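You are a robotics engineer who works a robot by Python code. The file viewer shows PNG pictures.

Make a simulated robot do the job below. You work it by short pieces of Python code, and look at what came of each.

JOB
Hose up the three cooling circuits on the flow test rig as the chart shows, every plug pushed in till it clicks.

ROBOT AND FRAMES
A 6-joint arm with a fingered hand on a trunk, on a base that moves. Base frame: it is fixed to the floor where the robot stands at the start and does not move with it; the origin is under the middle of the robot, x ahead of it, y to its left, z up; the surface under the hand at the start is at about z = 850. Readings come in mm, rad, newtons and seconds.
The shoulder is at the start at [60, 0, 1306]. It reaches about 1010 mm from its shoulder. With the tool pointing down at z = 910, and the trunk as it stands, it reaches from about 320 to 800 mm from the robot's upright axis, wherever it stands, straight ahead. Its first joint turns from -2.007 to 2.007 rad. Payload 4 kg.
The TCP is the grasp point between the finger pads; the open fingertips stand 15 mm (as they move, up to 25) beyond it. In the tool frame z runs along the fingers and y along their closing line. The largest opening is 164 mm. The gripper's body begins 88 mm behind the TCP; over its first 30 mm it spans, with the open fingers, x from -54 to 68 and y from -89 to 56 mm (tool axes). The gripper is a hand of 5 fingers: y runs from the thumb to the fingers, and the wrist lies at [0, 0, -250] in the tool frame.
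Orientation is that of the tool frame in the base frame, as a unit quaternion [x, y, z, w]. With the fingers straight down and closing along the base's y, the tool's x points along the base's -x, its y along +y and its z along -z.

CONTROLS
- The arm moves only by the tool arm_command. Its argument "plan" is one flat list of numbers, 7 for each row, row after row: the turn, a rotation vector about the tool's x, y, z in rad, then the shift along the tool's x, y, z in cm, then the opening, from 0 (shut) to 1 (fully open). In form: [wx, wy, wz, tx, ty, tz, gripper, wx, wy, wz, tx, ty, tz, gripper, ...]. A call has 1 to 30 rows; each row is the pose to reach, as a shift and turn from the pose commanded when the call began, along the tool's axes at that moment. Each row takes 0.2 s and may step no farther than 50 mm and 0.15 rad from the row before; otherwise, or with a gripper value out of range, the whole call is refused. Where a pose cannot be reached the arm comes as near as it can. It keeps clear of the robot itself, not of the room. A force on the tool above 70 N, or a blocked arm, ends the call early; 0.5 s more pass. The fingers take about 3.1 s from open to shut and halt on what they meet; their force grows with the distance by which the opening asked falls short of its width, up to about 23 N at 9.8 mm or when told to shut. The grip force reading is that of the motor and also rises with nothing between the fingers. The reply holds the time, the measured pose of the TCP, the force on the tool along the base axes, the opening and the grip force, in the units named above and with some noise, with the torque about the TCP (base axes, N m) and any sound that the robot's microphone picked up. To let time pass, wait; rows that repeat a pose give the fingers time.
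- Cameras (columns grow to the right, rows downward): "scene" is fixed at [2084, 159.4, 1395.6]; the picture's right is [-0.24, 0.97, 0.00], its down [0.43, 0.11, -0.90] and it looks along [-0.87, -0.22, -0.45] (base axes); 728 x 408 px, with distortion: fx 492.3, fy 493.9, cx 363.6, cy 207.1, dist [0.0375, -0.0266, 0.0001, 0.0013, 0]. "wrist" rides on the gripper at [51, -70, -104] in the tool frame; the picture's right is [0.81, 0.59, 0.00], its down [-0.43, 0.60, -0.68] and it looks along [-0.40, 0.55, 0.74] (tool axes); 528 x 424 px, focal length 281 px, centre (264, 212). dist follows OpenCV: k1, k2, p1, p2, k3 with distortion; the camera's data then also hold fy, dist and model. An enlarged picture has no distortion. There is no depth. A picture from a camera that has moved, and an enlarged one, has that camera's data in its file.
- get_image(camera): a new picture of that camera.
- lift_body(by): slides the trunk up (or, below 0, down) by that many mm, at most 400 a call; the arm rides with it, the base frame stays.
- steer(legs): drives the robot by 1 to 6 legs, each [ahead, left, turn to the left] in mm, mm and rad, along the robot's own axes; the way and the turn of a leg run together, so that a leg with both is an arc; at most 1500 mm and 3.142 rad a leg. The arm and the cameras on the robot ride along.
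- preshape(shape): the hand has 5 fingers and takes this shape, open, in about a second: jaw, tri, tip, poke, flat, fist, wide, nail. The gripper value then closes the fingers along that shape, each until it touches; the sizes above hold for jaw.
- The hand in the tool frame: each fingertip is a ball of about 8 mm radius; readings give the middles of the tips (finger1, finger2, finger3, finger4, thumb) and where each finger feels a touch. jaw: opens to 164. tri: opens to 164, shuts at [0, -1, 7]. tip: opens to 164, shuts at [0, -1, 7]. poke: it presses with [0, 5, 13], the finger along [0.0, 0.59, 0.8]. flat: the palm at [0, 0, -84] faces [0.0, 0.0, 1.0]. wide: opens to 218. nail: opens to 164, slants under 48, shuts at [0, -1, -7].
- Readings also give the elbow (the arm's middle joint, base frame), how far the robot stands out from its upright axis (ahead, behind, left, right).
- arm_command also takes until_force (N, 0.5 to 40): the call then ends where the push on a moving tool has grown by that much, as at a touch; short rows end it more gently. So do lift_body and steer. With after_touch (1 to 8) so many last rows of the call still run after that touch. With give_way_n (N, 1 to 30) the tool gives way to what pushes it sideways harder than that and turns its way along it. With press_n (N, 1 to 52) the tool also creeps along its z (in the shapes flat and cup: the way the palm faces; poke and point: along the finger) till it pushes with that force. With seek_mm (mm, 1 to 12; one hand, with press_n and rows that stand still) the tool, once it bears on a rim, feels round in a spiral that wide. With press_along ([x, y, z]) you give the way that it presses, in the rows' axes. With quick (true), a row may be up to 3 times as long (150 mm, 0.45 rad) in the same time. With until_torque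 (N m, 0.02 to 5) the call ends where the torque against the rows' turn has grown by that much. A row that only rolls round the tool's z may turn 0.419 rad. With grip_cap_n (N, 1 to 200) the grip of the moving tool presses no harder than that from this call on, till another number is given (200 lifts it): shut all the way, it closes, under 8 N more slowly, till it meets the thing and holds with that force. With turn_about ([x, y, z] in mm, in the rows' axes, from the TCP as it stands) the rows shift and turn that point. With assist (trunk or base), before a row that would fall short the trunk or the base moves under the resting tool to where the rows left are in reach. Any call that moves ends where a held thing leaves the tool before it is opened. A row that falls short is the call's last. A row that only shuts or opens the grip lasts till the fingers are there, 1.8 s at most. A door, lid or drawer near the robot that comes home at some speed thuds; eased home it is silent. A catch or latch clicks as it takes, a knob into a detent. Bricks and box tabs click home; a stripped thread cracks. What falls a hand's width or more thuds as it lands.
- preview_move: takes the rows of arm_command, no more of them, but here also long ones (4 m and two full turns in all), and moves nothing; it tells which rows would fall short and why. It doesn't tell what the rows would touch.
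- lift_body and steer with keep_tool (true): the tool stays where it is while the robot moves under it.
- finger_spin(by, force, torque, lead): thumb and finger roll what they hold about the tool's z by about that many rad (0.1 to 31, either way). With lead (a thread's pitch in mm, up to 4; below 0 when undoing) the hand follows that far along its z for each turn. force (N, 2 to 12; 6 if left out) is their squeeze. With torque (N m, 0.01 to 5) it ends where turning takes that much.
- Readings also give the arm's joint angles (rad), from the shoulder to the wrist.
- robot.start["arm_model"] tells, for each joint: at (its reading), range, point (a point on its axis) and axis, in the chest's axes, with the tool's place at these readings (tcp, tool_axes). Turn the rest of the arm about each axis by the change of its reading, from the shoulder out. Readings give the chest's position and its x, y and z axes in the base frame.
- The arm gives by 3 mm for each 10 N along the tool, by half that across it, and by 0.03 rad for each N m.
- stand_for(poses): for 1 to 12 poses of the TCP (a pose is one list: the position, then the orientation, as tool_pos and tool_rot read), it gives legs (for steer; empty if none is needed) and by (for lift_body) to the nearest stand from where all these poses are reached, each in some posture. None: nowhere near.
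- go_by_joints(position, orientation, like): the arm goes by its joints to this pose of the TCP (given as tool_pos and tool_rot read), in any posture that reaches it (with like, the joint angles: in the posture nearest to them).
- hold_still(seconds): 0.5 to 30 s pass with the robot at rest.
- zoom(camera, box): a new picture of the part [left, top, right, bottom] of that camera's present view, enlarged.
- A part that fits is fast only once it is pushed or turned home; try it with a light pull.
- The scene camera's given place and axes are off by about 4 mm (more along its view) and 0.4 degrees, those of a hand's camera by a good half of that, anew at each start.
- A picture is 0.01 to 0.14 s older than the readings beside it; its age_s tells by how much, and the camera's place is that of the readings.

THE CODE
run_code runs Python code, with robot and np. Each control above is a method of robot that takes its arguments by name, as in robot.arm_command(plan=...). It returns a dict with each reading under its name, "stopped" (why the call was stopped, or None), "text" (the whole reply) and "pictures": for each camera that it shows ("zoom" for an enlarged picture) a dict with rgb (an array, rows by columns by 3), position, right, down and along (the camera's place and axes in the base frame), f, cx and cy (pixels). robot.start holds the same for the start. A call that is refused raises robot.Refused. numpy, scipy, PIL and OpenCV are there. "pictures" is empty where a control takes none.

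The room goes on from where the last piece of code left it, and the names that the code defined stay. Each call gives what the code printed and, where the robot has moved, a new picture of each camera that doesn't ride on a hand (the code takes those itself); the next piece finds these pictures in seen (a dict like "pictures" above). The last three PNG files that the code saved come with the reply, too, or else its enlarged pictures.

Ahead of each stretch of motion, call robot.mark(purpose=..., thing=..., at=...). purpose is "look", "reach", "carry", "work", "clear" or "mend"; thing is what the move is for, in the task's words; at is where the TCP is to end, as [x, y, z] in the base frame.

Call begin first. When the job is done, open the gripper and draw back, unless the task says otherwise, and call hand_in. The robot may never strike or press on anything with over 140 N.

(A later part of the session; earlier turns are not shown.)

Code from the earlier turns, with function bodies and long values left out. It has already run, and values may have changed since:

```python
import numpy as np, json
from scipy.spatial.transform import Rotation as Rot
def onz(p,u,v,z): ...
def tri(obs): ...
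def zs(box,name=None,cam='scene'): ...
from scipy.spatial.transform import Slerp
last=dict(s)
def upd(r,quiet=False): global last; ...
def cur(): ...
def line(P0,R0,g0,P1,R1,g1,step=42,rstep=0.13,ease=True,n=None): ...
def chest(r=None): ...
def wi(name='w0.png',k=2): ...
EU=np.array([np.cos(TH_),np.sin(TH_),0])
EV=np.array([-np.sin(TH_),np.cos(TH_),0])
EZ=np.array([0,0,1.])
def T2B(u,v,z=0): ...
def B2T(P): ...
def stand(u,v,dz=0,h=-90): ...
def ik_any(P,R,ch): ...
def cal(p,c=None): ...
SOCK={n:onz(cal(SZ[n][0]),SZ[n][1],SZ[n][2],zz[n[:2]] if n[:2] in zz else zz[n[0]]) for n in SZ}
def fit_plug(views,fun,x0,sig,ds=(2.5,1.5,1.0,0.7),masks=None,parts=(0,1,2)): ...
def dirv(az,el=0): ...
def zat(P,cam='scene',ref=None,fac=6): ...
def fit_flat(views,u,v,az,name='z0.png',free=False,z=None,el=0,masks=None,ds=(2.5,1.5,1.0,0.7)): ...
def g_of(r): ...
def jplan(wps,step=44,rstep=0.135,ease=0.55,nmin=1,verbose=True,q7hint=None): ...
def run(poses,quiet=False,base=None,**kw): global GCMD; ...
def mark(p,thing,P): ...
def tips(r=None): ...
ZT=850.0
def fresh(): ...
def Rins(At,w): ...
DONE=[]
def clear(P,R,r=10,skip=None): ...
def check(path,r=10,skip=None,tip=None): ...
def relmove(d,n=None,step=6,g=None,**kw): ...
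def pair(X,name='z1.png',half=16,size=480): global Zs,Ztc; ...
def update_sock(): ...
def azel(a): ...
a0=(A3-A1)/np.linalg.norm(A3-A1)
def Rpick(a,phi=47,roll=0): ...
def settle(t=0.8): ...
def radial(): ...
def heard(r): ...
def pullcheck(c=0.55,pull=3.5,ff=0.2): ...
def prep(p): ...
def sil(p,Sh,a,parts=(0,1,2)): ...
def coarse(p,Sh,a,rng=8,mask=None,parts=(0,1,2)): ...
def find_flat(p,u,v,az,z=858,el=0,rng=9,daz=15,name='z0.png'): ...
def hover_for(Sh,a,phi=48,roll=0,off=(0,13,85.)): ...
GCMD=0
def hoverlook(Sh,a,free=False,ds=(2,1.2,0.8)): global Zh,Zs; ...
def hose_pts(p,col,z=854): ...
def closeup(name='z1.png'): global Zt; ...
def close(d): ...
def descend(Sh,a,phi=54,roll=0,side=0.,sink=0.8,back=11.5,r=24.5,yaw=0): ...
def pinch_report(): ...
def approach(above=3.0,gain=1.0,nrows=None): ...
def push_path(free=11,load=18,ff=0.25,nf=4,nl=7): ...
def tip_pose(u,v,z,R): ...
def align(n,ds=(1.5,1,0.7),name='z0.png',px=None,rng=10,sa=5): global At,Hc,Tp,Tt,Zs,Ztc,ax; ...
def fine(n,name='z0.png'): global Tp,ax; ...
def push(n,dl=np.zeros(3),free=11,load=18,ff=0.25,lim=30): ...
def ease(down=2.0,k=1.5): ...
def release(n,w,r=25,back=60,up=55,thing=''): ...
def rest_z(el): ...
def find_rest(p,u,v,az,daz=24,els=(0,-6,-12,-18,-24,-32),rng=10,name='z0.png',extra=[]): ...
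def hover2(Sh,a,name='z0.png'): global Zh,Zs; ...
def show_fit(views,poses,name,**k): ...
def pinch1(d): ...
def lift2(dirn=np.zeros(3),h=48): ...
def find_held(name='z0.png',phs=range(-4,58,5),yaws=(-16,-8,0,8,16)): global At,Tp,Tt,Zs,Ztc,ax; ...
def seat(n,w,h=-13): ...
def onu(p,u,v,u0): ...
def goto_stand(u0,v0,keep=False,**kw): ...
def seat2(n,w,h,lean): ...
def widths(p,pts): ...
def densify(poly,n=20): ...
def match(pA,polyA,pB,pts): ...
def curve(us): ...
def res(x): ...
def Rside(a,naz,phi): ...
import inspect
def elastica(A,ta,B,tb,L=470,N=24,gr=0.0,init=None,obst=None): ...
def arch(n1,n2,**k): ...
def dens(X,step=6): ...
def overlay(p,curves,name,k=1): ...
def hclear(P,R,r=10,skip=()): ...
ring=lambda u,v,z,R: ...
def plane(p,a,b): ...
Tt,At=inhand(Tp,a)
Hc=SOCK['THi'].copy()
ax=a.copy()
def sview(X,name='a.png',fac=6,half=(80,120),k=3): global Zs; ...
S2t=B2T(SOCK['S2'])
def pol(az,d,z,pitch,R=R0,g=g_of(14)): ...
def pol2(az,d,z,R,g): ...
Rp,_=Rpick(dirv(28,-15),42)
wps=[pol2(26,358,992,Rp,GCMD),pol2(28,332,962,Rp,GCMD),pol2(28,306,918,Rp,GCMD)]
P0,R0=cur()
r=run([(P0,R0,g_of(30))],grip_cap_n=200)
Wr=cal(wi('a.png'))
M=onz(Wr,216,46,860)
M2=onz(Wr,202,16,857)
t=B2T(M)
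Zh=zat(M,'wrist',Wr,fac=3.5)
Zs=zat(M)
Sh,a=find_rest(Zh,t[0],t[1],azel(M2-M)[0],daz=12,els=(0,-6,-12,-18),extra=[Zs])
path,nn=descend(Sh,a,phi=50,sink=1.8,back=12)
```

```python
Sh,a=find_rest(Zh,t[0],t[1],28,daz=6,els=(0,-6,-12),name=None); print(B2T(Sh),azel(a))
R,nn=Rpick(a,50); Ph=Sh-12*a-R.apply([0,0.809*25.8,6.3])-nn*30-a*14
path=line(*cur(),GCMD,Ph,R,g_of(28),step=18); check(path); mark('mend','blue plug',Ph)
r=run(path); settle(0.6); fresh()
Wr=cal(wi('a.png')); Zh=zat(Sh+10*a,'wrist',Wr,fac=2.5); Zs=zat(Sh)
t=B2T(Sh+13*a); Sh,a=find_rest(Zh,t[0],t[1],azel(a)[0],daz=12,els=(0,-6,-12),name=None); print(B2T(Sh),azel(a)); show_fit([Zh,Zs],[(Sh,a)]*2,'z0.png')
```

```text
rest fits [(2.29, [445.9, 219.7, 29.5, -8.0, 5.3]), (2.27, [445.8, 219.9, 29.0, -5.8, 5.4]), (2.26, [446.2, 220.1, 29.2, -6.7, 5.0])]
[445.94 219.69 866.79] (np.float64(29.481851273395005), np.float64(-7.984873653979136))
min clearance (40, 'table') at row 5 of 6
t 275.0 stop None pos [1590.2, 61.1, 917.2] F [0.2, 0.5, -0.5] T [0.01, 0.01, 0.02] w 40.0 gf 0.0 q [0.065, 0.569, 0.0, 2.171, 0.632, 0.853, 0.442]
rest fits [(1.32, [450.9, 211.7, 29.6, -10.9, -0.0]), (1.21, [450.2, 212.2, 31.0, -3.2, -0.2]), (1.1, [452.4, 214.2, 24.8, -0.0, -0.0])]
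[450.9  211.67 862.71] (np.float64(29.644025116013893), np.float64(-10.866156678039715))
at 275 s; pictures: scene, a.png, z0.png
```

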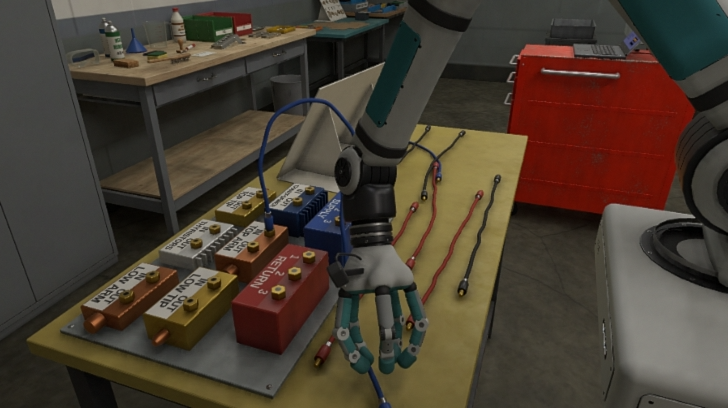

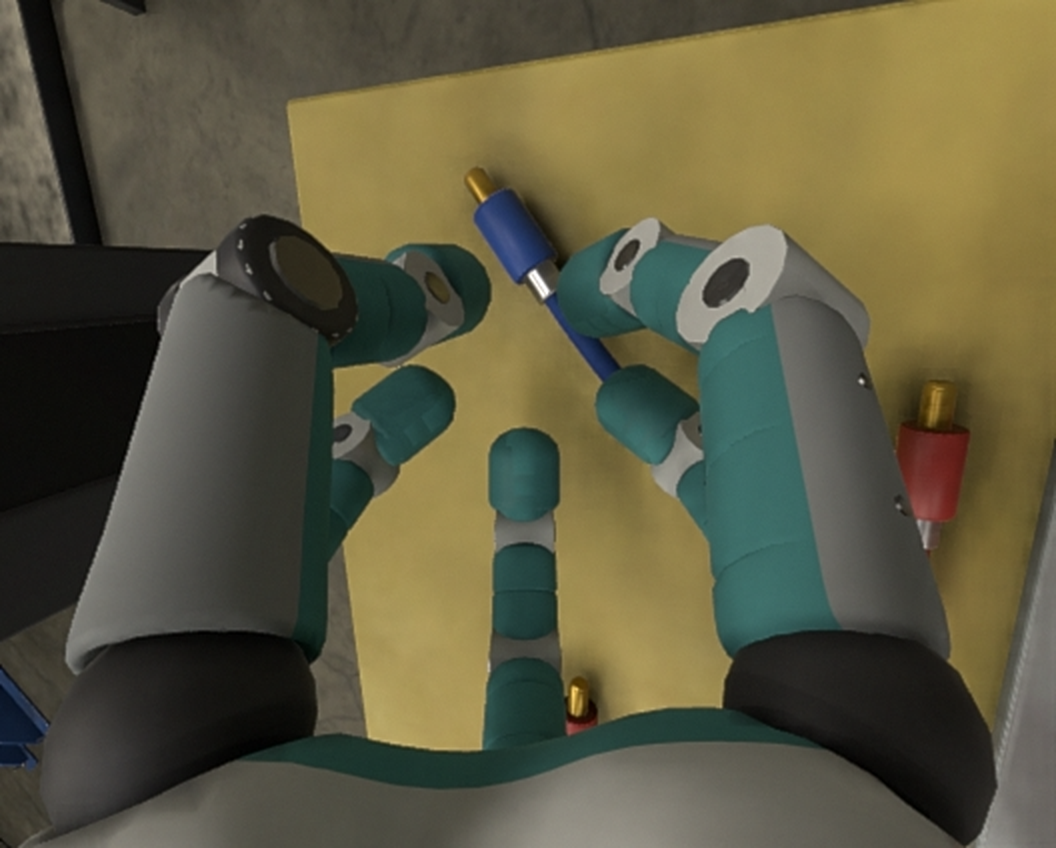

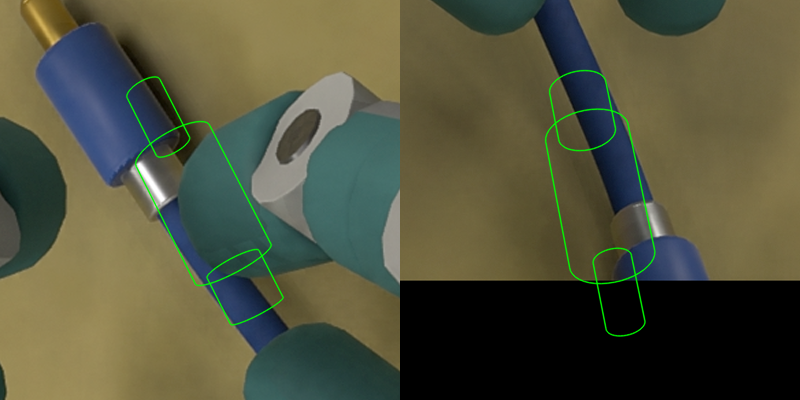

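```python
M=onz(Wr,257,117,859); M2=onz(Wr,237,88,858); t=B2T(M); print(t,azel(M2-M))
Zh=zat(M,'wrist',Wr,fac=3.2); Zs=zat(M)
Sh,a=find_rest(Zh,t[0],t[1],azel(M2-M)[0],daz=12,els=(0,-6,-12),name=None); print(B2T(Sh),azel(a))
Sh0,a0=find_flat(Zh,*B2T(Sh)[:2],azel(a)[0],rng=4,daz=3,name=None)
show_fit([Zh,Zs,Zh,Zs],[(Sh,a)]*2+[(Sh0,a0)]*2,'z0.png'); print(ZT)
```

```text
[482.14 237.17 859.  ] (np.float64(35.2778465233474), np.float64(-2.448812989097268))
rest fits [(2.16, [470.5, 227.0, 37.0, -12.0, 4.5]), (2.15, [470.5, 226.9, 37.3, -11.5, 4.8]), (2.07, [470.1, 226.5, 36.9, -10.3, 5.7])]
[470.49 227.   867.69] (np.float64(37.02244521753761), np.float64(-11.968024025434946))
plug shoulder u,v,az,z,el [470.11 229.74  34.32 858.    -0.01] res 0.34 [151]
Traceback (most recent call last):
  File "code145", line 4, in <module>
    Sh0,a0=find_flat(Zh,*B2T(Sh)[:2],azel(a)[0],rng=4,daz=3,name=None)
    ^^^^^^
ValueError: too many values to unpack (expected 2)
at 275 s; pictures: 497_zoom.png, 498_zoom.png
```

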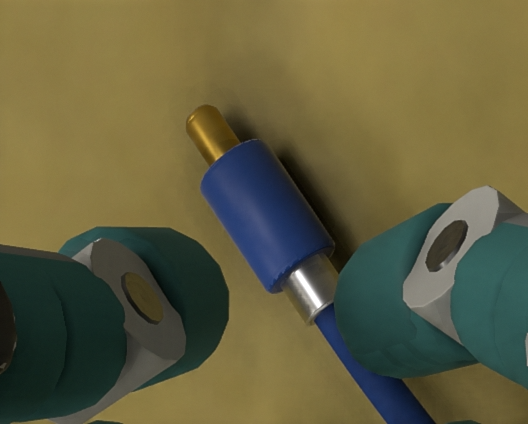

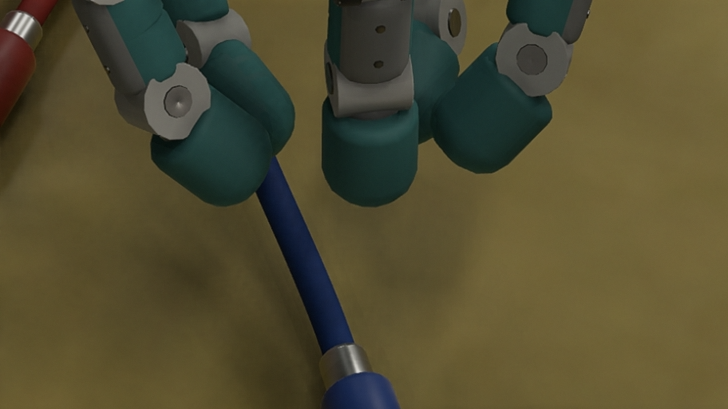

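```python
X,e=tri([(Zs,343,357),(Zh,322,309)]); print(B2T(X),e)
o=find_flat(Zh,470.1,229.7,34.3,rng=4,daz=3,name=None); print(o[2:] if len(o)>2 else o)
Sh0,a0=o[0],o[1]
show_fit([Zh,Zs,Zh,Zs],[(Sh,a)]*2+[(Sh0,a0)]*2,'z0.png'); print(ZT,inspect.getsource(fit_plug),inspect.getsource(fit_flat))
```

```text
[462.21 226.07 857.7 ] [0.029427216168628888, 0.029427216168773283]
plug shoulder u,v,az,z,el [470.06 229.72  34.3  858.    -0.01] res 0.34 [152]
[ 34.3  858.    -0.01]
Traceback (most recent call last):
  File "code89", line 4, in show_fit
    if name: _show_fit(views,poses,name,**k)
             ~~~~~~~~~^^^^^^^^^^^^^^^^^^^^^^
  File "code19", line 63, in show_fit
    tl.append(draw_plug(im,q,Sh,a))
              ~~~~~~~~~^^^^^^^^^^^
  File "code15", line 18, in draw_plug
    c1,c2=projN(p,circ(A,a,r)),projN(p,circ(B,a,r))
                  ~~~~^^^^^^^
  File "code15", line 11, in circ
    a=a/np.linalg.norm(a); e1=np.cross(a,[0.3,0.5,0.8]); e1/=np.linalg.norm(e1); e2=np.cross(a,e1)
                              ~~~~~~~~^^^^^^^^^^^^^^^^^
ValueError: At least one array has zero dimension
at 275 s; pictures: none, as the robot has not moved
```

```python
Sh,a=T2B(470.1,229.7,858),dirv(34.3)
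path,nn=descend(Sh,a,phi=54,sink=0.8,back=11.5,yaw=0); check(path); print([B2T(P).round(1) for P,R,g in path])
mark('reach','blue plug',path[-1][0])
r=run(path); print(r['fingertips'],r.get('touch')); fresh(); print([B2T(x).round(1) for x in tips()[1:3]]); closeup('z1.png')
print(B2T(Sh-11.5*a))
```

```text
min clearance (-3, 'table') at row 6 of 6
[array([452.8, 221.4, 908.1]), array([466.3, 227.1, 899.6]), array([469.6, 229.3, 885.6]), array([470.4, 229.9, 877.6]), array([470.4, 229.9, 874.6]), array([470.4, 229.9, 873.6])]
t 276.7 stop None pos [1622.7, 72.6, 873.7] F [-1.6, -0.5, 2.8] T [-0.01, 0.08, 0.01] w 33.0 gf 0.1 q [-0.003, 0.707, 0.0, 2.126, 0.693, 0.836, 0.339]
[[21.5, -7.4, 5.8], [13.4, 17.8, 6.1], [-14.1, 19.0, 5.4], [-22.7, -8.5, 6.0], [0.4, -23.8, 6.4]] [None, [12.6, 26.0, 10.5], [-13.8, 26.3, 10.9], None, None]
[array([470.9, 213.3, 859.5]), array([454.1, 235.1, 859.4])]
[460.6  223.22 858.  ]
at 277 s; pictures: scene, z1.png
```

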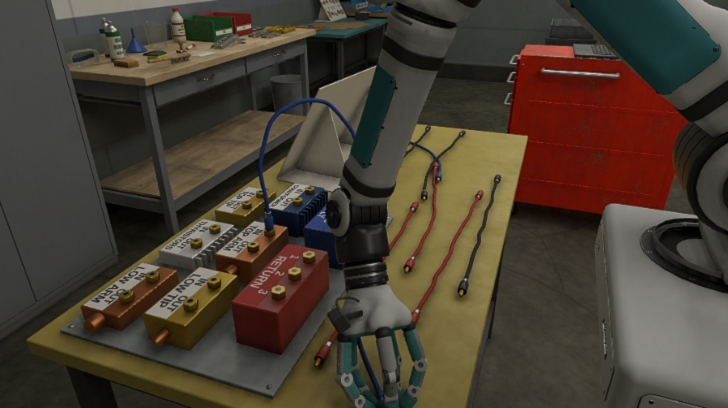

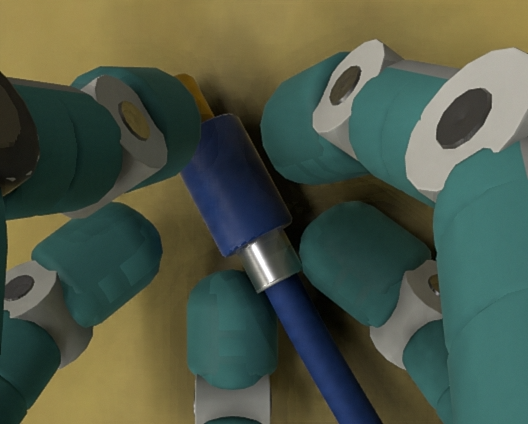

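```python
r=pinch1(nn*1.8-a*2.0); fresh(); closeup('z1.png'); print([B2T(x).round(1) for x in tips()[1:3]])
```

```text
t 279.2 stop None pos [1621.5, 72.1, 870.7] F [0.4, 0.9, 1.2] T [-0.02, -0.01, -0.01] w 17.5 gf 0.1 q [0.0, 0.716, 0.0, 2.122, 0.691, 0.836, 0.335]
[[15.0, -4.7, 7.4], [11.7, 13.1, 6.8], [-11.6, 13.0, 7.6], [-16.3, -5.2, 6.9], [0.2, -16.8, 5.9]] [None, [10.8, 21.1, 12.0], [-10.6, 20.6, 13.0], None, None]
[array([471.8, 215.8, 859.3]), array([459. , 235.3, 858.8])]
at 279 s; pictures: scene, z1.png
```

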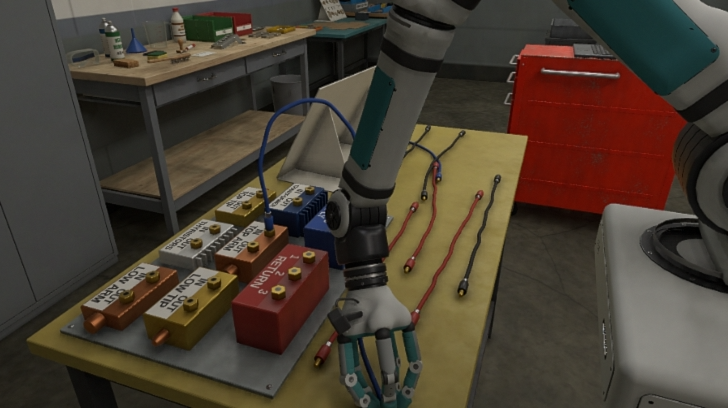

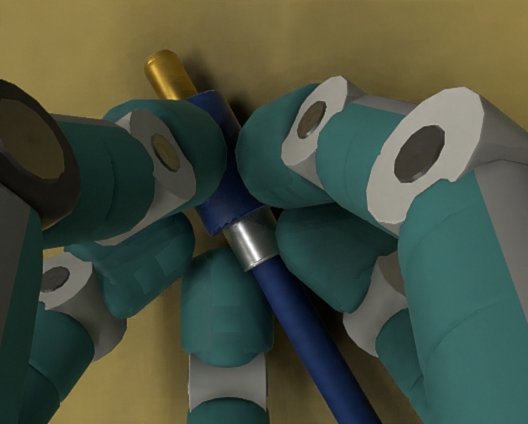

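```python
mark('carry','blue plug to THYRISTORS IN',SOCK['THi']+60*EZ)
r=lift2(-a*0.6); settle(0.5); find_held(); closeup('z1.png')
```

```text
t 281.3 stop None pos [1592.7, 57.2, 918.3] F [0.3, 0.4, -0.1] T [0.04, 0.0, 0.0] w 0.1 gf 3.3 q [0.056, 0.613, 0.0, 2.103, 0.593, 0.946, 0.408]
[[9.2, -2.9, 11.3], [9.9, 9.0, 13.9], [-11.2, 9.0, 13.2], [-8.8, -3.2, 10.9], [-0.2, -10.9, 9.9]] None
coarse 11 0 3.65 e 0.8
tip [476.68 236.03 863.48] axis(uvz) [ 0.58  0.41 -0.7 ] res 0.24 [144, 30] | tool: shoulder [-0.96  7.63 28.36] axis [-0.01 -0.16  0.99] phi 9.4
spacing 21.1 behind shoulder 14.8 axis outside pinch by 1.1 side -0.2
at 283 s; pictures: scene, z0.png, z1.png
```

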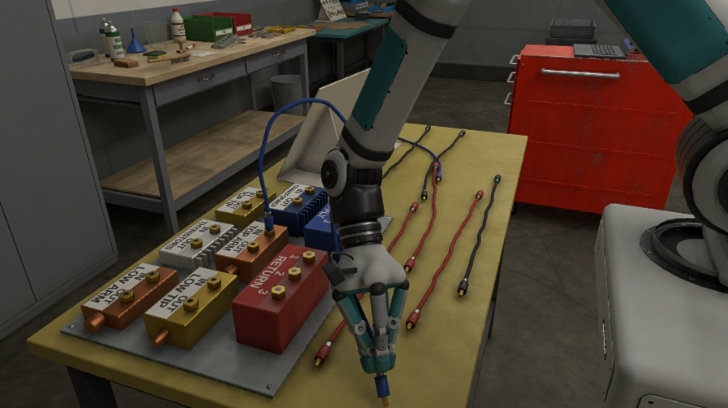

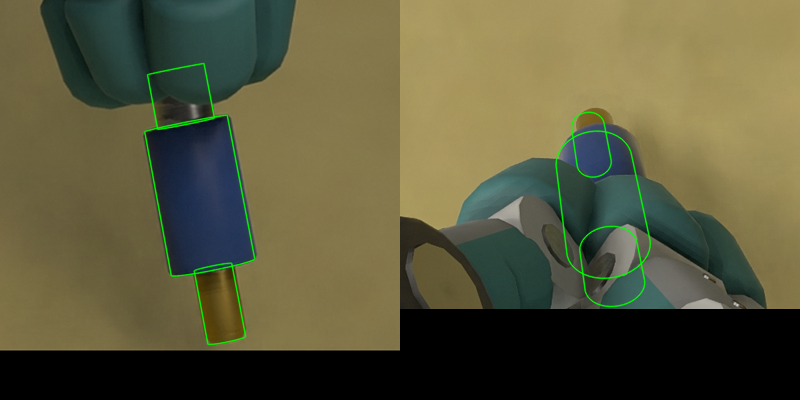

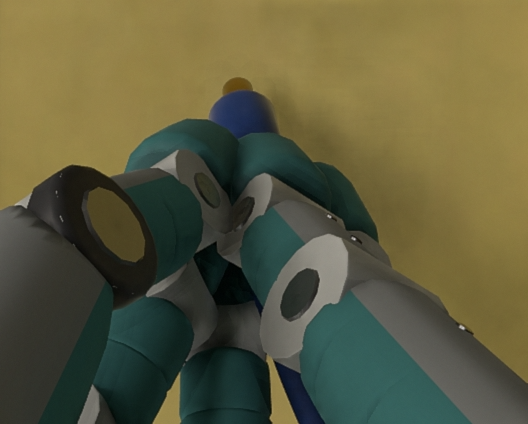

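```python
print(B2T(chest()[0]))
for w in (20,30,45,60,75):
    R=Rins(At,w); out=[]
    for u0,v0 in ((363,624),(280,622),(220,622)):
        for dz in (-100,-60,-20):
            out.append([float(round(ik_any(SOCK['THi']+h*EZ-R.apply(Tt),R,stand(u0,v0,dz))[1],2)) for h in (25,-15)])
    print(w,out,clear(SOCK['THi']-13*EZ-R.apply(Tt),R,10,'THi'),hclear(SOCK['THi']-13*EZ-R.apply(Tt),R,10,('B2',)))
```

```text
[ 362.93  626.26 1208.7 ]
20 [[-9.0, -9.0], [-9.0, -9.0], [-9.0, -9.0], [-9.0, -9.0], [-9.0, -9.0], [-9.0, -9.0], [-9.0, -9.0], [-9.0, -9.0], [-9.0, -9.0]] (43, 'THo*') {'B1': (61, 156)}
30 [[-9.0, -9.0], [-9.0, -9.0], [-9.0, -9.0], [-9.0, -9.0], [-9.0, -9.0], [-9.0, -9.0], [-9.0, -9.0], [-9.0, -9.0], [-9.0, -9.0]] (44, 'THo*') {'B1': (56, 143)}
45 [[-9.0, -9.0], [-9.0, -9.0], [-9.0, -9.0], [0.13, 0.18], [0.18, 0.22], [0.22, -9.0], [0.13, 0.19], [0.19, 0.23], [0.23, 0.22]] (46, 'THo*') {'B1': (52, 121)}
60 [[-9.0, 0.11], [0.11, -9.0], [-9.0, -9.0], [0.22, 0.28], [0.28, 0.32], [0.32, 0.34], [0.23, 0.28], [0.28, 0.33], [0.33, 0.35]] (44, 'TA') {'B1': (54, 97)}
75 [[0.14, 0.2], [0.2, 0.23], [0.23, -9.0], [0.26, 0.32], [0.32, 0.36], [0.36, 0.39], [0.28, 0.33], [0.33, 0.38], [0.38, 0.41]] (42, 'TA') {'B1': (45, 69)}
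at 283 s; pictures: none, as the robot has not moved
```

```python
upd(robot.lift_body(by=50)); r=goto_stand(255,622); fresh()
Ri=Rins(At,48); t=B2T(SOCK['THi']); P0,R0=cur(); sl=Slerp([0,1],Rot.concatenate([R0,Ri]))
wps=[tip_pose(375,110,985,sl(0.45)),tip_pose(350,-60,990,sl(0.95)),tip_pose(275,-185,950,Ri),tip_pose(t[0]+3,t[1]+2,t[2]+22,Ri)]
path=jplan(wps,step=36); check(path); print([hclear(P,R,10,('B2',))['B1'] for P,R,g in path[::2]])
```

```text
t 286.5 stop None pos [1595.6, 58.0, 969.9] F [1.5, -0.1, 0.3] T [0.05, -0.01, 0.01] w 0.1 gf 8.0 q [0.056, 0.611, 0.0, 2.103, 0.593, 0.944, 0.407]
t 288.2 stop None pos [1496.9, 66.6, 968.1] F [0.5, -0.3, 0.3] T [-0.04, 0.03, 0.01] w 0.1 gf 8.0 q [0.056, 0.611, 0.0, 2.103, 0.593, 0.944, 0.407]
leg [   3.49 -107.29    0.02] now [ 255.21  623.24 1259.9 ] -90.1 []
rows 18 joint margins [1.75 0.8  0.47 2.29 0.24 1.94] q end [ 0.03  1.34  0.    0.51 -0.11  1.17  0.79]
min clearance (71, 'THi*') at row 18 of 18
[(134, 287), (149, 276), (179, 271), (152, 261), (115, 250), (99, 236), (78, 198), (51, 159), (52, 126)]
at 288 s; pictures: scene
```

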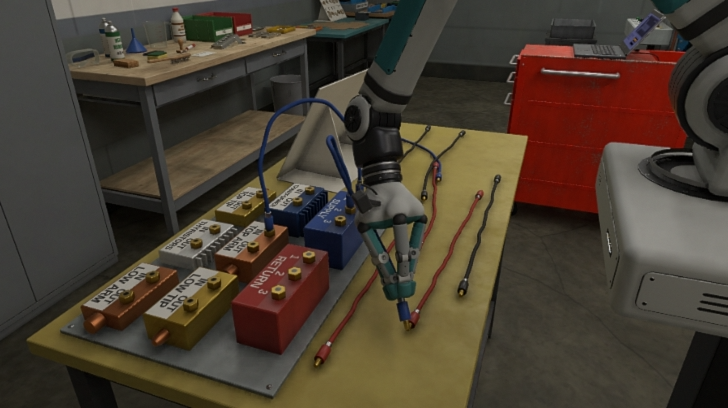

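```python
r=run(path); print(heard(r),r['fingertips']); settle(1.0); fresh()
Wr=cal(wi('a.png')); Zs=cal(zs([130,60,430,290],'b.png'))
```

```text
t 294.8 stop None pos [1311.6, -347.7, 986.4] F [0.1, 1.1, -0.6] T [-0.1, -0.02, -0.03] w 0.1 gf 8.3 q [0.03, 1.3, 0.0, 0.567, -0.117, 1.141, 0.794]
[] [[6.7, -1.1, 9.5], [11.1, 8.3, 12.8], [-9.1, 7.6, 11.8], [-6.1, -0.9, 10.5], [-0.2, -8.8, 10.4]]
at 297 s; pictures: scene, a.png, b.png
```

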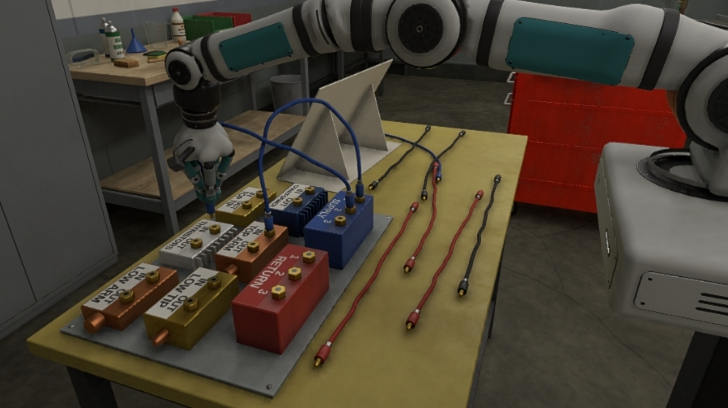

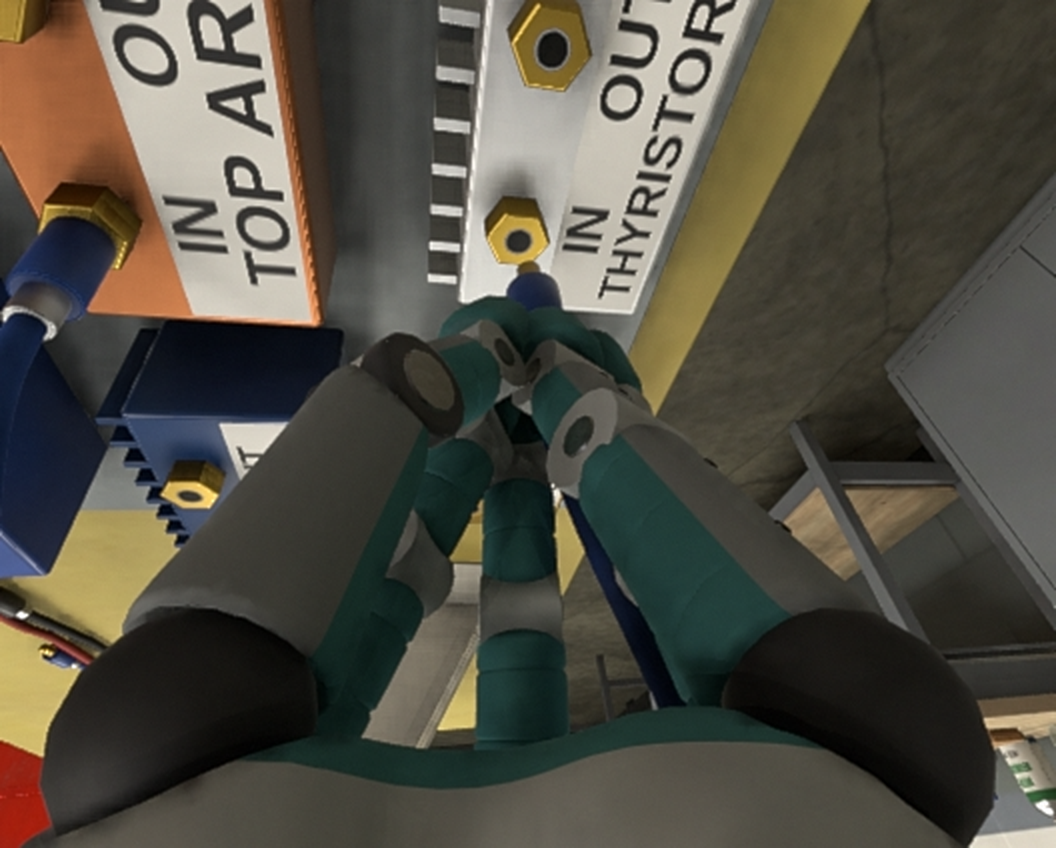

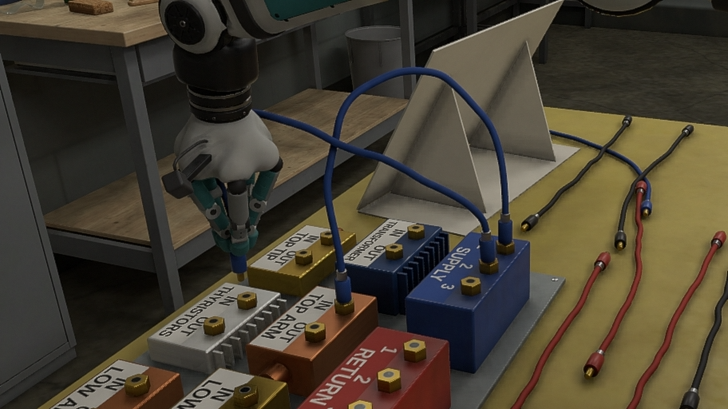

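```python
d=align('THi'); print(azel(ax))
```

```text
coarse 3.38 (0, 4) 0.04
tip [ 197.64 -227.83  920.35] axis(uvz) [-0.03 -0.04 -1.  ] res 0.1 [99, 45] | tool: shoulder [ 1.46  5.04 27.47] axis [-0.01 -0.12  0.99] phi 6.9
spacing 20.2 behind shoulder 15.4 axis outside pinch by -1.1 side 0.6
hole [ 193.67 -227.33  897.53] vs map [-0.1   0.05  0.03] e 0.1 r,score [(5.25, 0.36), (5.14, 0.47)] | hole-tip [ -3.97   0.49 -22.82] tilt 2.9
(np.float64(227.9834469637101), np.float64(-87.05623735232605))
at 299 s; pictures: z0.png
```

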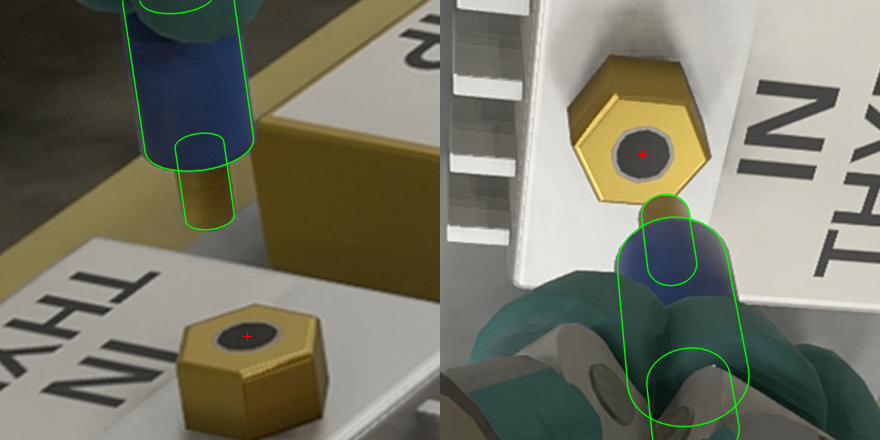

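```python
for gain in (0,0.5,1):
    pa=approach(3.0,gain); P,R,_=pa[-1]; print(gain,[round(ik_any(P-EZ*h,R,chest())[1],2) for h in (0,15,30)])
pa=approach(3.0,0.5); mark('carry','blue plug to THYRISTORS IN',pa[-1][0])
r=run(pa); settle(0.6); pair(Hc+5*EZ); dl=fine('THi')
```

```text
0 [np.float64(0.28), np.float64(0.3), np.float64(0.3)]
0.5 [np.float64(0.21), np.float64(0.21), np.float64(0.21)]
1 [-9, -9, -9]
t 300.6 stop None pos [1307.4, -349.0, 966.0] F [0.1, 0.3, -1.2] T [-0.07, 0.02, -0.01] w 0.1 gf 8.0 q [0.038, 1.393, 0.0, 0.44, -0.096, 1.194, 0.773]
tip [ 195.88 -227.89  900.11] axis(uvz) [-0.01 -0.01 -1.  ] res 0.2 [86, 27] | tool: shoulder [ 1.24  5.54 27.99] axis [-0.01 -0.13  0.99] phi 7.7
hole-tip [-2.21  0.56 -2.58]
at 302 s; pictures: scene, z1.png, z0.png
```

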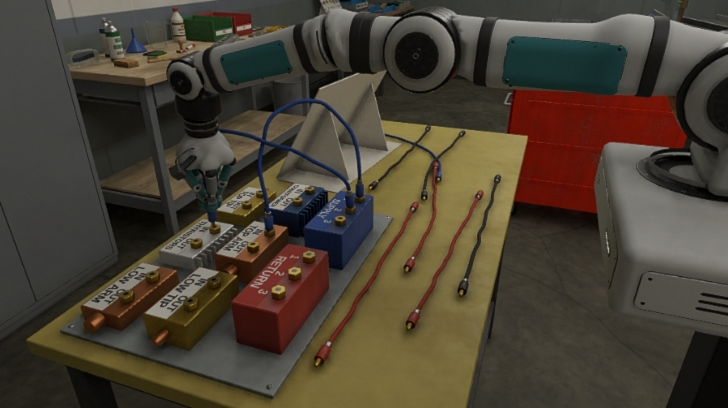

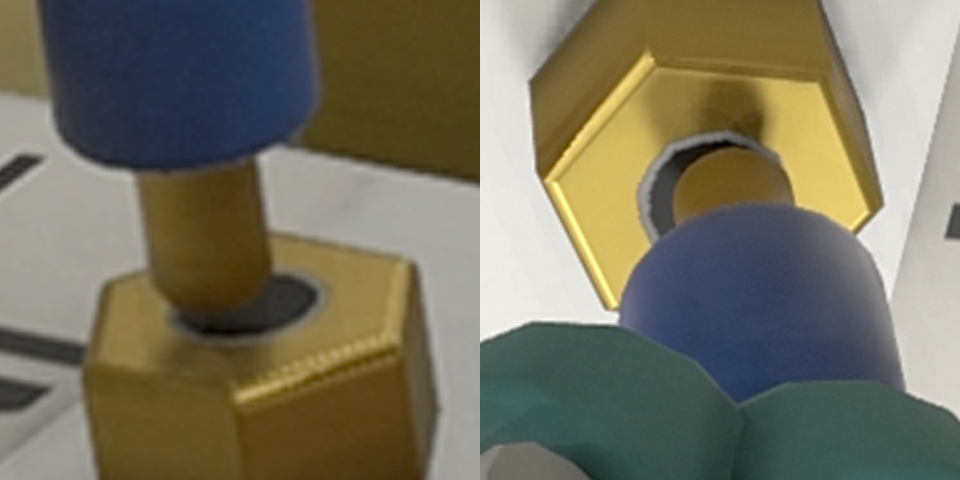

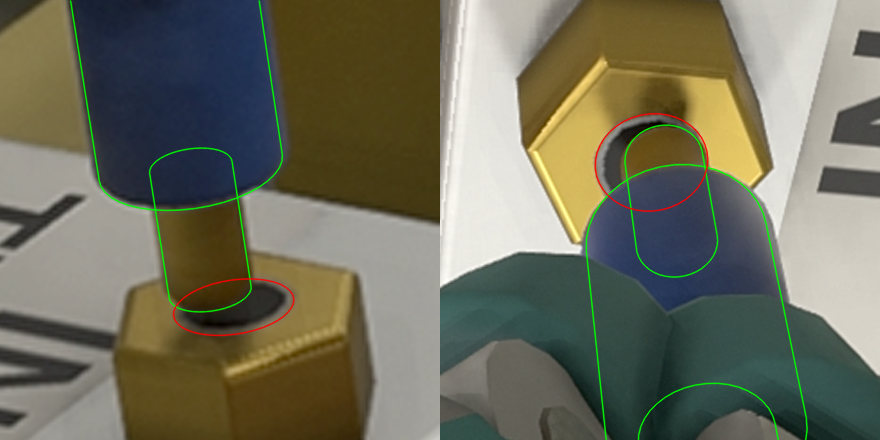

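```python
mark('work','blue plug into THYRISTORS IN',cur()[0]-20*EZ)
r=push('THi',np.r_[dl[:2],0],free=12,load=21,ff=0.05)
```

```text
t 305.5 stop None pos [1307.1, -349.0, 945.3] F [0.3, 1.2, 19.6] T [-0.21, 0.17, -0.01] w 0.1 gf 8.1 q [0.04, 1.447, 0.0, 0.396, -0.099, 1.176, 0.775]
HEARD ['heard: snap'] moved [ -0.1  -1.4 -20.1] [[6.7, -1.1, 9.5], [11.1, 8.3, 12.8], [-9.1, 7.6, 11.8], [-5.6, -2.4, 10.0], [-0.3, -9.9, 10.1]] None
at 306 s; pictures: scene, z1.png
```

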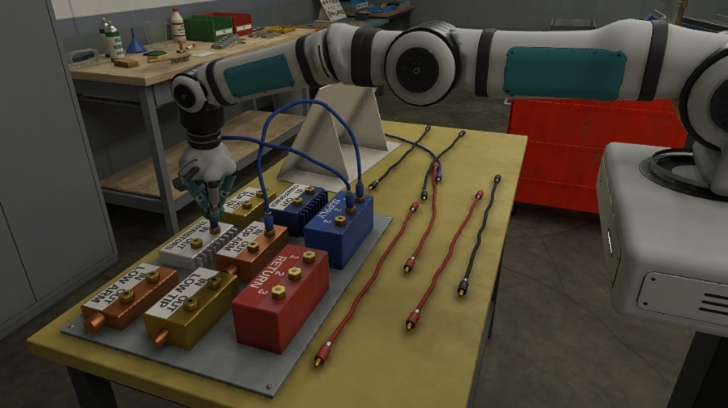

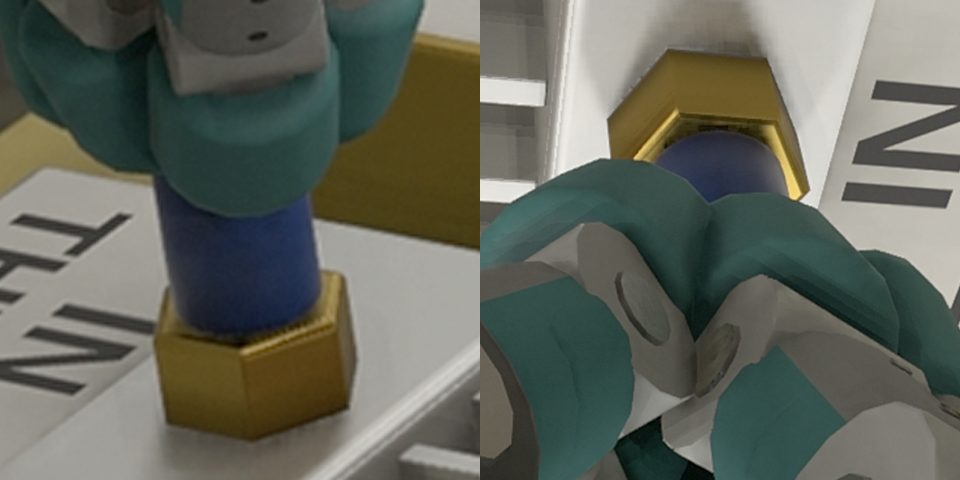

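```python
r=pullcheck(c=0.6,pull=4.5,ff=0.05); pair(Hc+8*EZ,half=28)
```

```text
t 309.4 stop None pos [1306.8, -348.5, 949.9] F [-1.1, 0.9, 2.7] T [-0.07, 0.04, -0.03] w 0.1 gf 8.2 q [0.04, 1.429, 0.0, 0.414, -0.096, 1.185, 0.773]
moved [-0.3  0.5  4.6] []
at 310 s; pictures: scene, z1.png
```

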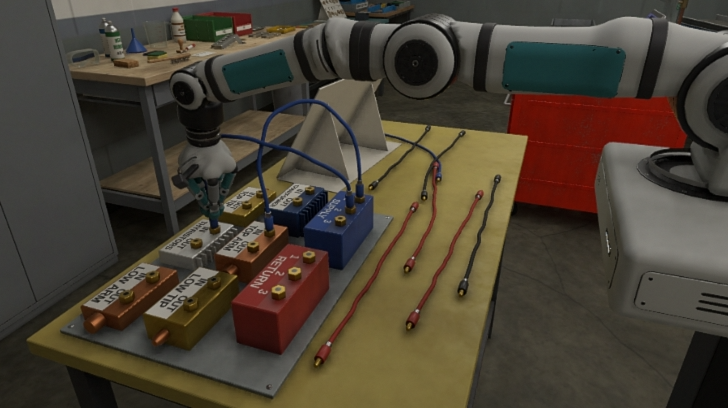

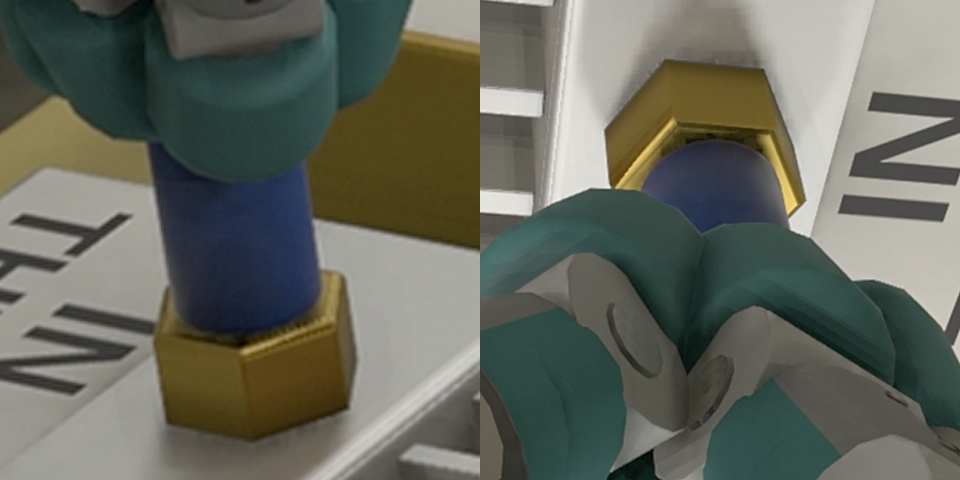

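```python
r=relmove(EZ*5.5,2); print(heard(r)); pair(Hc+8*EZ,half=28)
```

```text
t 312.7 stop None pos [1307.6, -347.5, 951.4] F [-0.2, 0.1, -4.3] T [-0.03, -0.02, -0.01] w 0.1 gf 8.4 q [0.04, 1.408, 0.0, 0.445, -0.098, 1.175, 0.775]
[]
at 313 s; pictures: scene, z1.png
```

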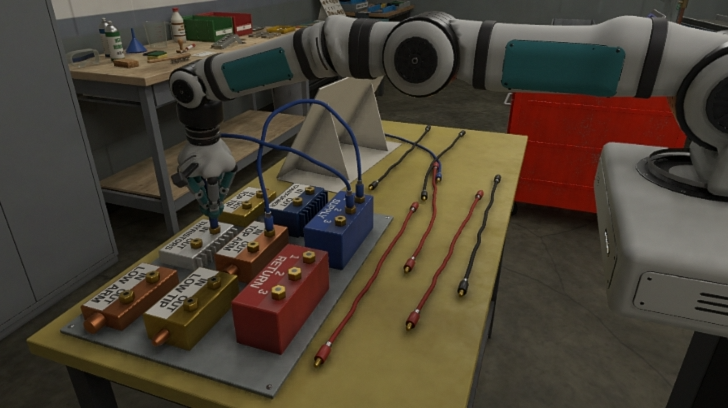

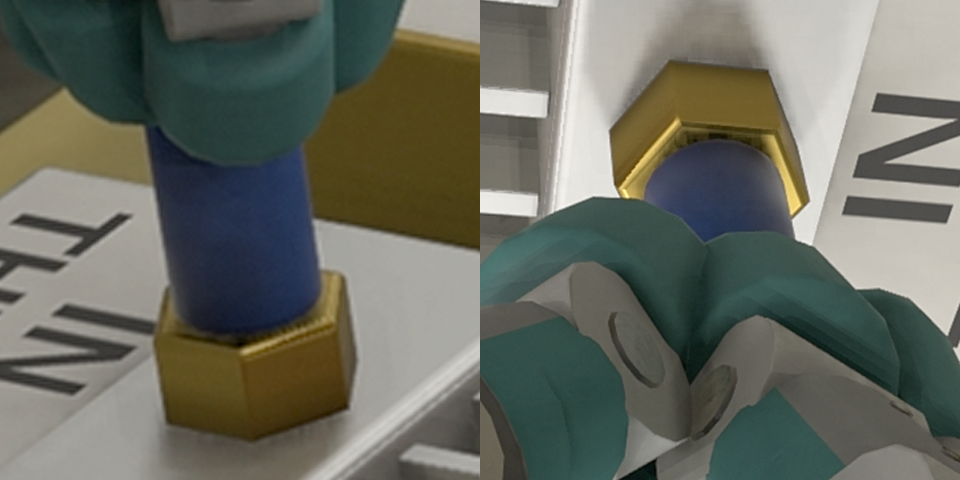

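```python
DONE.append('THi')
P0,R0=cur(); tilt=lambda az,d:Rot.from_rotvec(np.cross(EZ,dirv(az))*np.radians(d))
def way(du,dv,dz,R,r): return P0+du*EU+dv*EV+dz*EZ,R,g_of(r)
pre=[way(0,0,-2,R0,30)]
rest=[way(4,4,0,R0,30),way(13,13,3,tilt(30,2)*R0,30),way(28,25,7,tilt(30,5)*R0,30),way(50,34,12,tilt(30,8)*R0,28),way(78,40,19,tilt(30,11)*R0,26),way(108,43,27,tilt(30,13)*R0,26),way(130,44,33,tilt(30,14)*R0,26),way(138,44,35,tilt(30,14)*R0,26)]
path=pre+rest; check(path,skip='THi'); print([hclear(P,R,30,('B2',))['B1'] for P,R,g in path],[round(ik_any(P,R,chest())[1],2) for P,R,g in path])
mark('clear','blue hose at THYRISTORS IN',path[-1][0])
r=run(path,grip_cap_n=200); print(heard(r)); settle(0.8); fresh()
Wr=cal(wi('a.png')); Zs=cal(zs([100,60,430,290],'b.png'))
```

```text
min clearance (33, 'TA') at row 4 of 9
[(50, 115), (45, 115), (34, 117), (23, 125), (30, 144), (53, 172), (83, 203), (102, 226), (109, 234)] [np.float64(0.22), np.float64(0.26), np.float64(0.36), np.float64(0.46), np.float64(0.51), np.float64(0.53), np.float64(0.52), np.float64(0.5), np.float64(0.48)]
t 315.7 stop None pos [1428.1, -309.2, 963.0] F [-38.2, 1.5, -46.8] T [0.52, -5.0, -0.73] w 35.6 gf 0.1 q [-0.169, 1.072, 0.0, 1.066, -0.293, 0.869, 1.157]
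[]
at 316 s; pictures: scene, a.png, b.png
```

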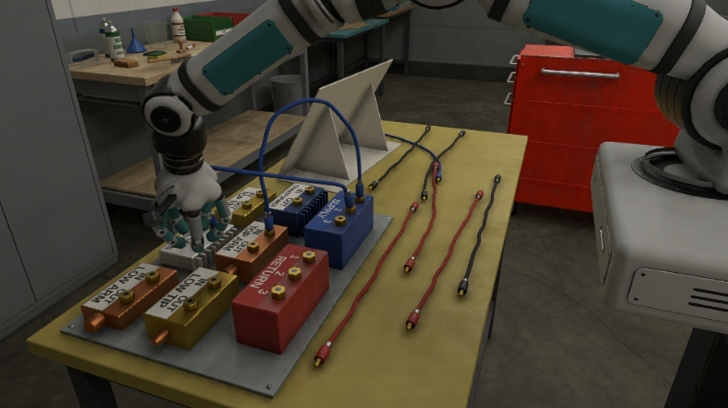

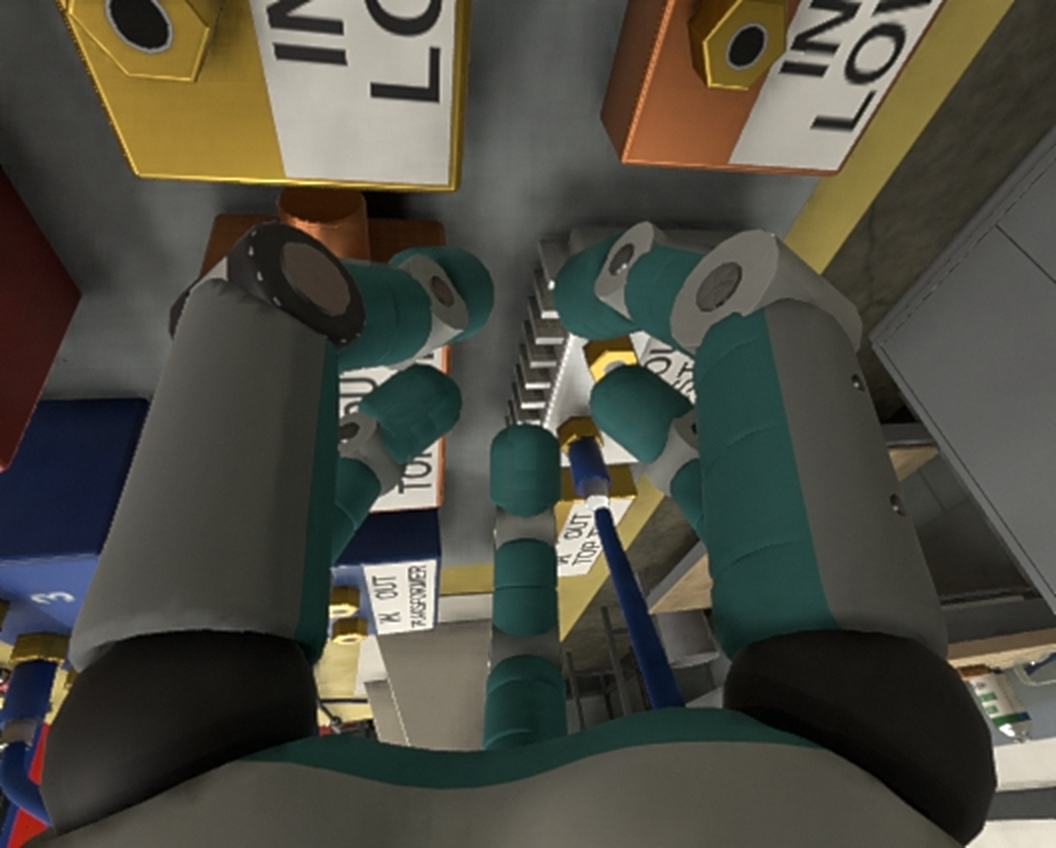

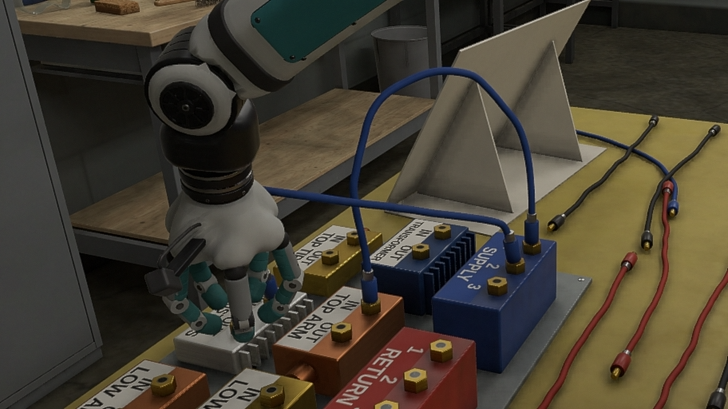

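```python
print(last['text'])
Zb=cal(zs([140,120,300,260],'c.png'))
P1,R1=cur(); d=-(30*EU+8*EV+8*EZ)
mark('mend','blue hose caught on the hand',P1+d)
r=run([(P1+d*f,R1,GCMD) for f in (0.3,0.7,1.0)]); print(heard(r)); settle(0.5); fresh()
Wr=cal(wi('a.png')); Zs=cal(zs([130,110,310,260],'b.png'))
```

```text
time: 315.7
tool_pos: [1428.1, -309.2, 963.0]
tool_rot: [0.89, -0.436, -0.057, 0.118]
force: [-38.2, 1.5, -46.8]
torque: [0.52, -5.0, -0.73]
width: 35.6
gripper_force: 0.1
shape: jaw
fingertips: [[23.7, -8.4, 6.9], [15.5, 21.2, 6.9], [-14.2, 21.1, 7.8], [-23.6, -8.1, 6.4], [0.2, -25.8, 7.7]]
joint angles: [-0.169, 1.072, 0.0, 1.066, -0.293, 0.869, 1.157]
elbow: [1459.1, 100.1, 1394.5]
joints allow a turn about the tool's z of: [1.745, -4.189]
trunk travel left (down, up): [-787.0, 203.0]
robot x, y, heading: [1441.2, 487.0, -1.672]
stands out: [856.0, 329.0, 320.0, 309.0]
chest position: [1438.2, 477.8, 1258.5]
chest axes: [[-0.0999, -0.995, -0.0072], [0.995, -0.1, 0.0038], [-0.0045, -0.0068, 1.0]]
stops so far: 1
t 317.3 stop None pos [1419.0, -322.4, 983.3] F [-1.3, -0.3, -0.2] T [-0.04, -0.08, 0.04] w 35.6 gf 0.1 q [-0.185, 1.089, 0.0, 1.009, -0.436, 0.909, 1.204]
['heard: pop']
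at 318 s; pictures: scene, c.png, a.png, b.png
```

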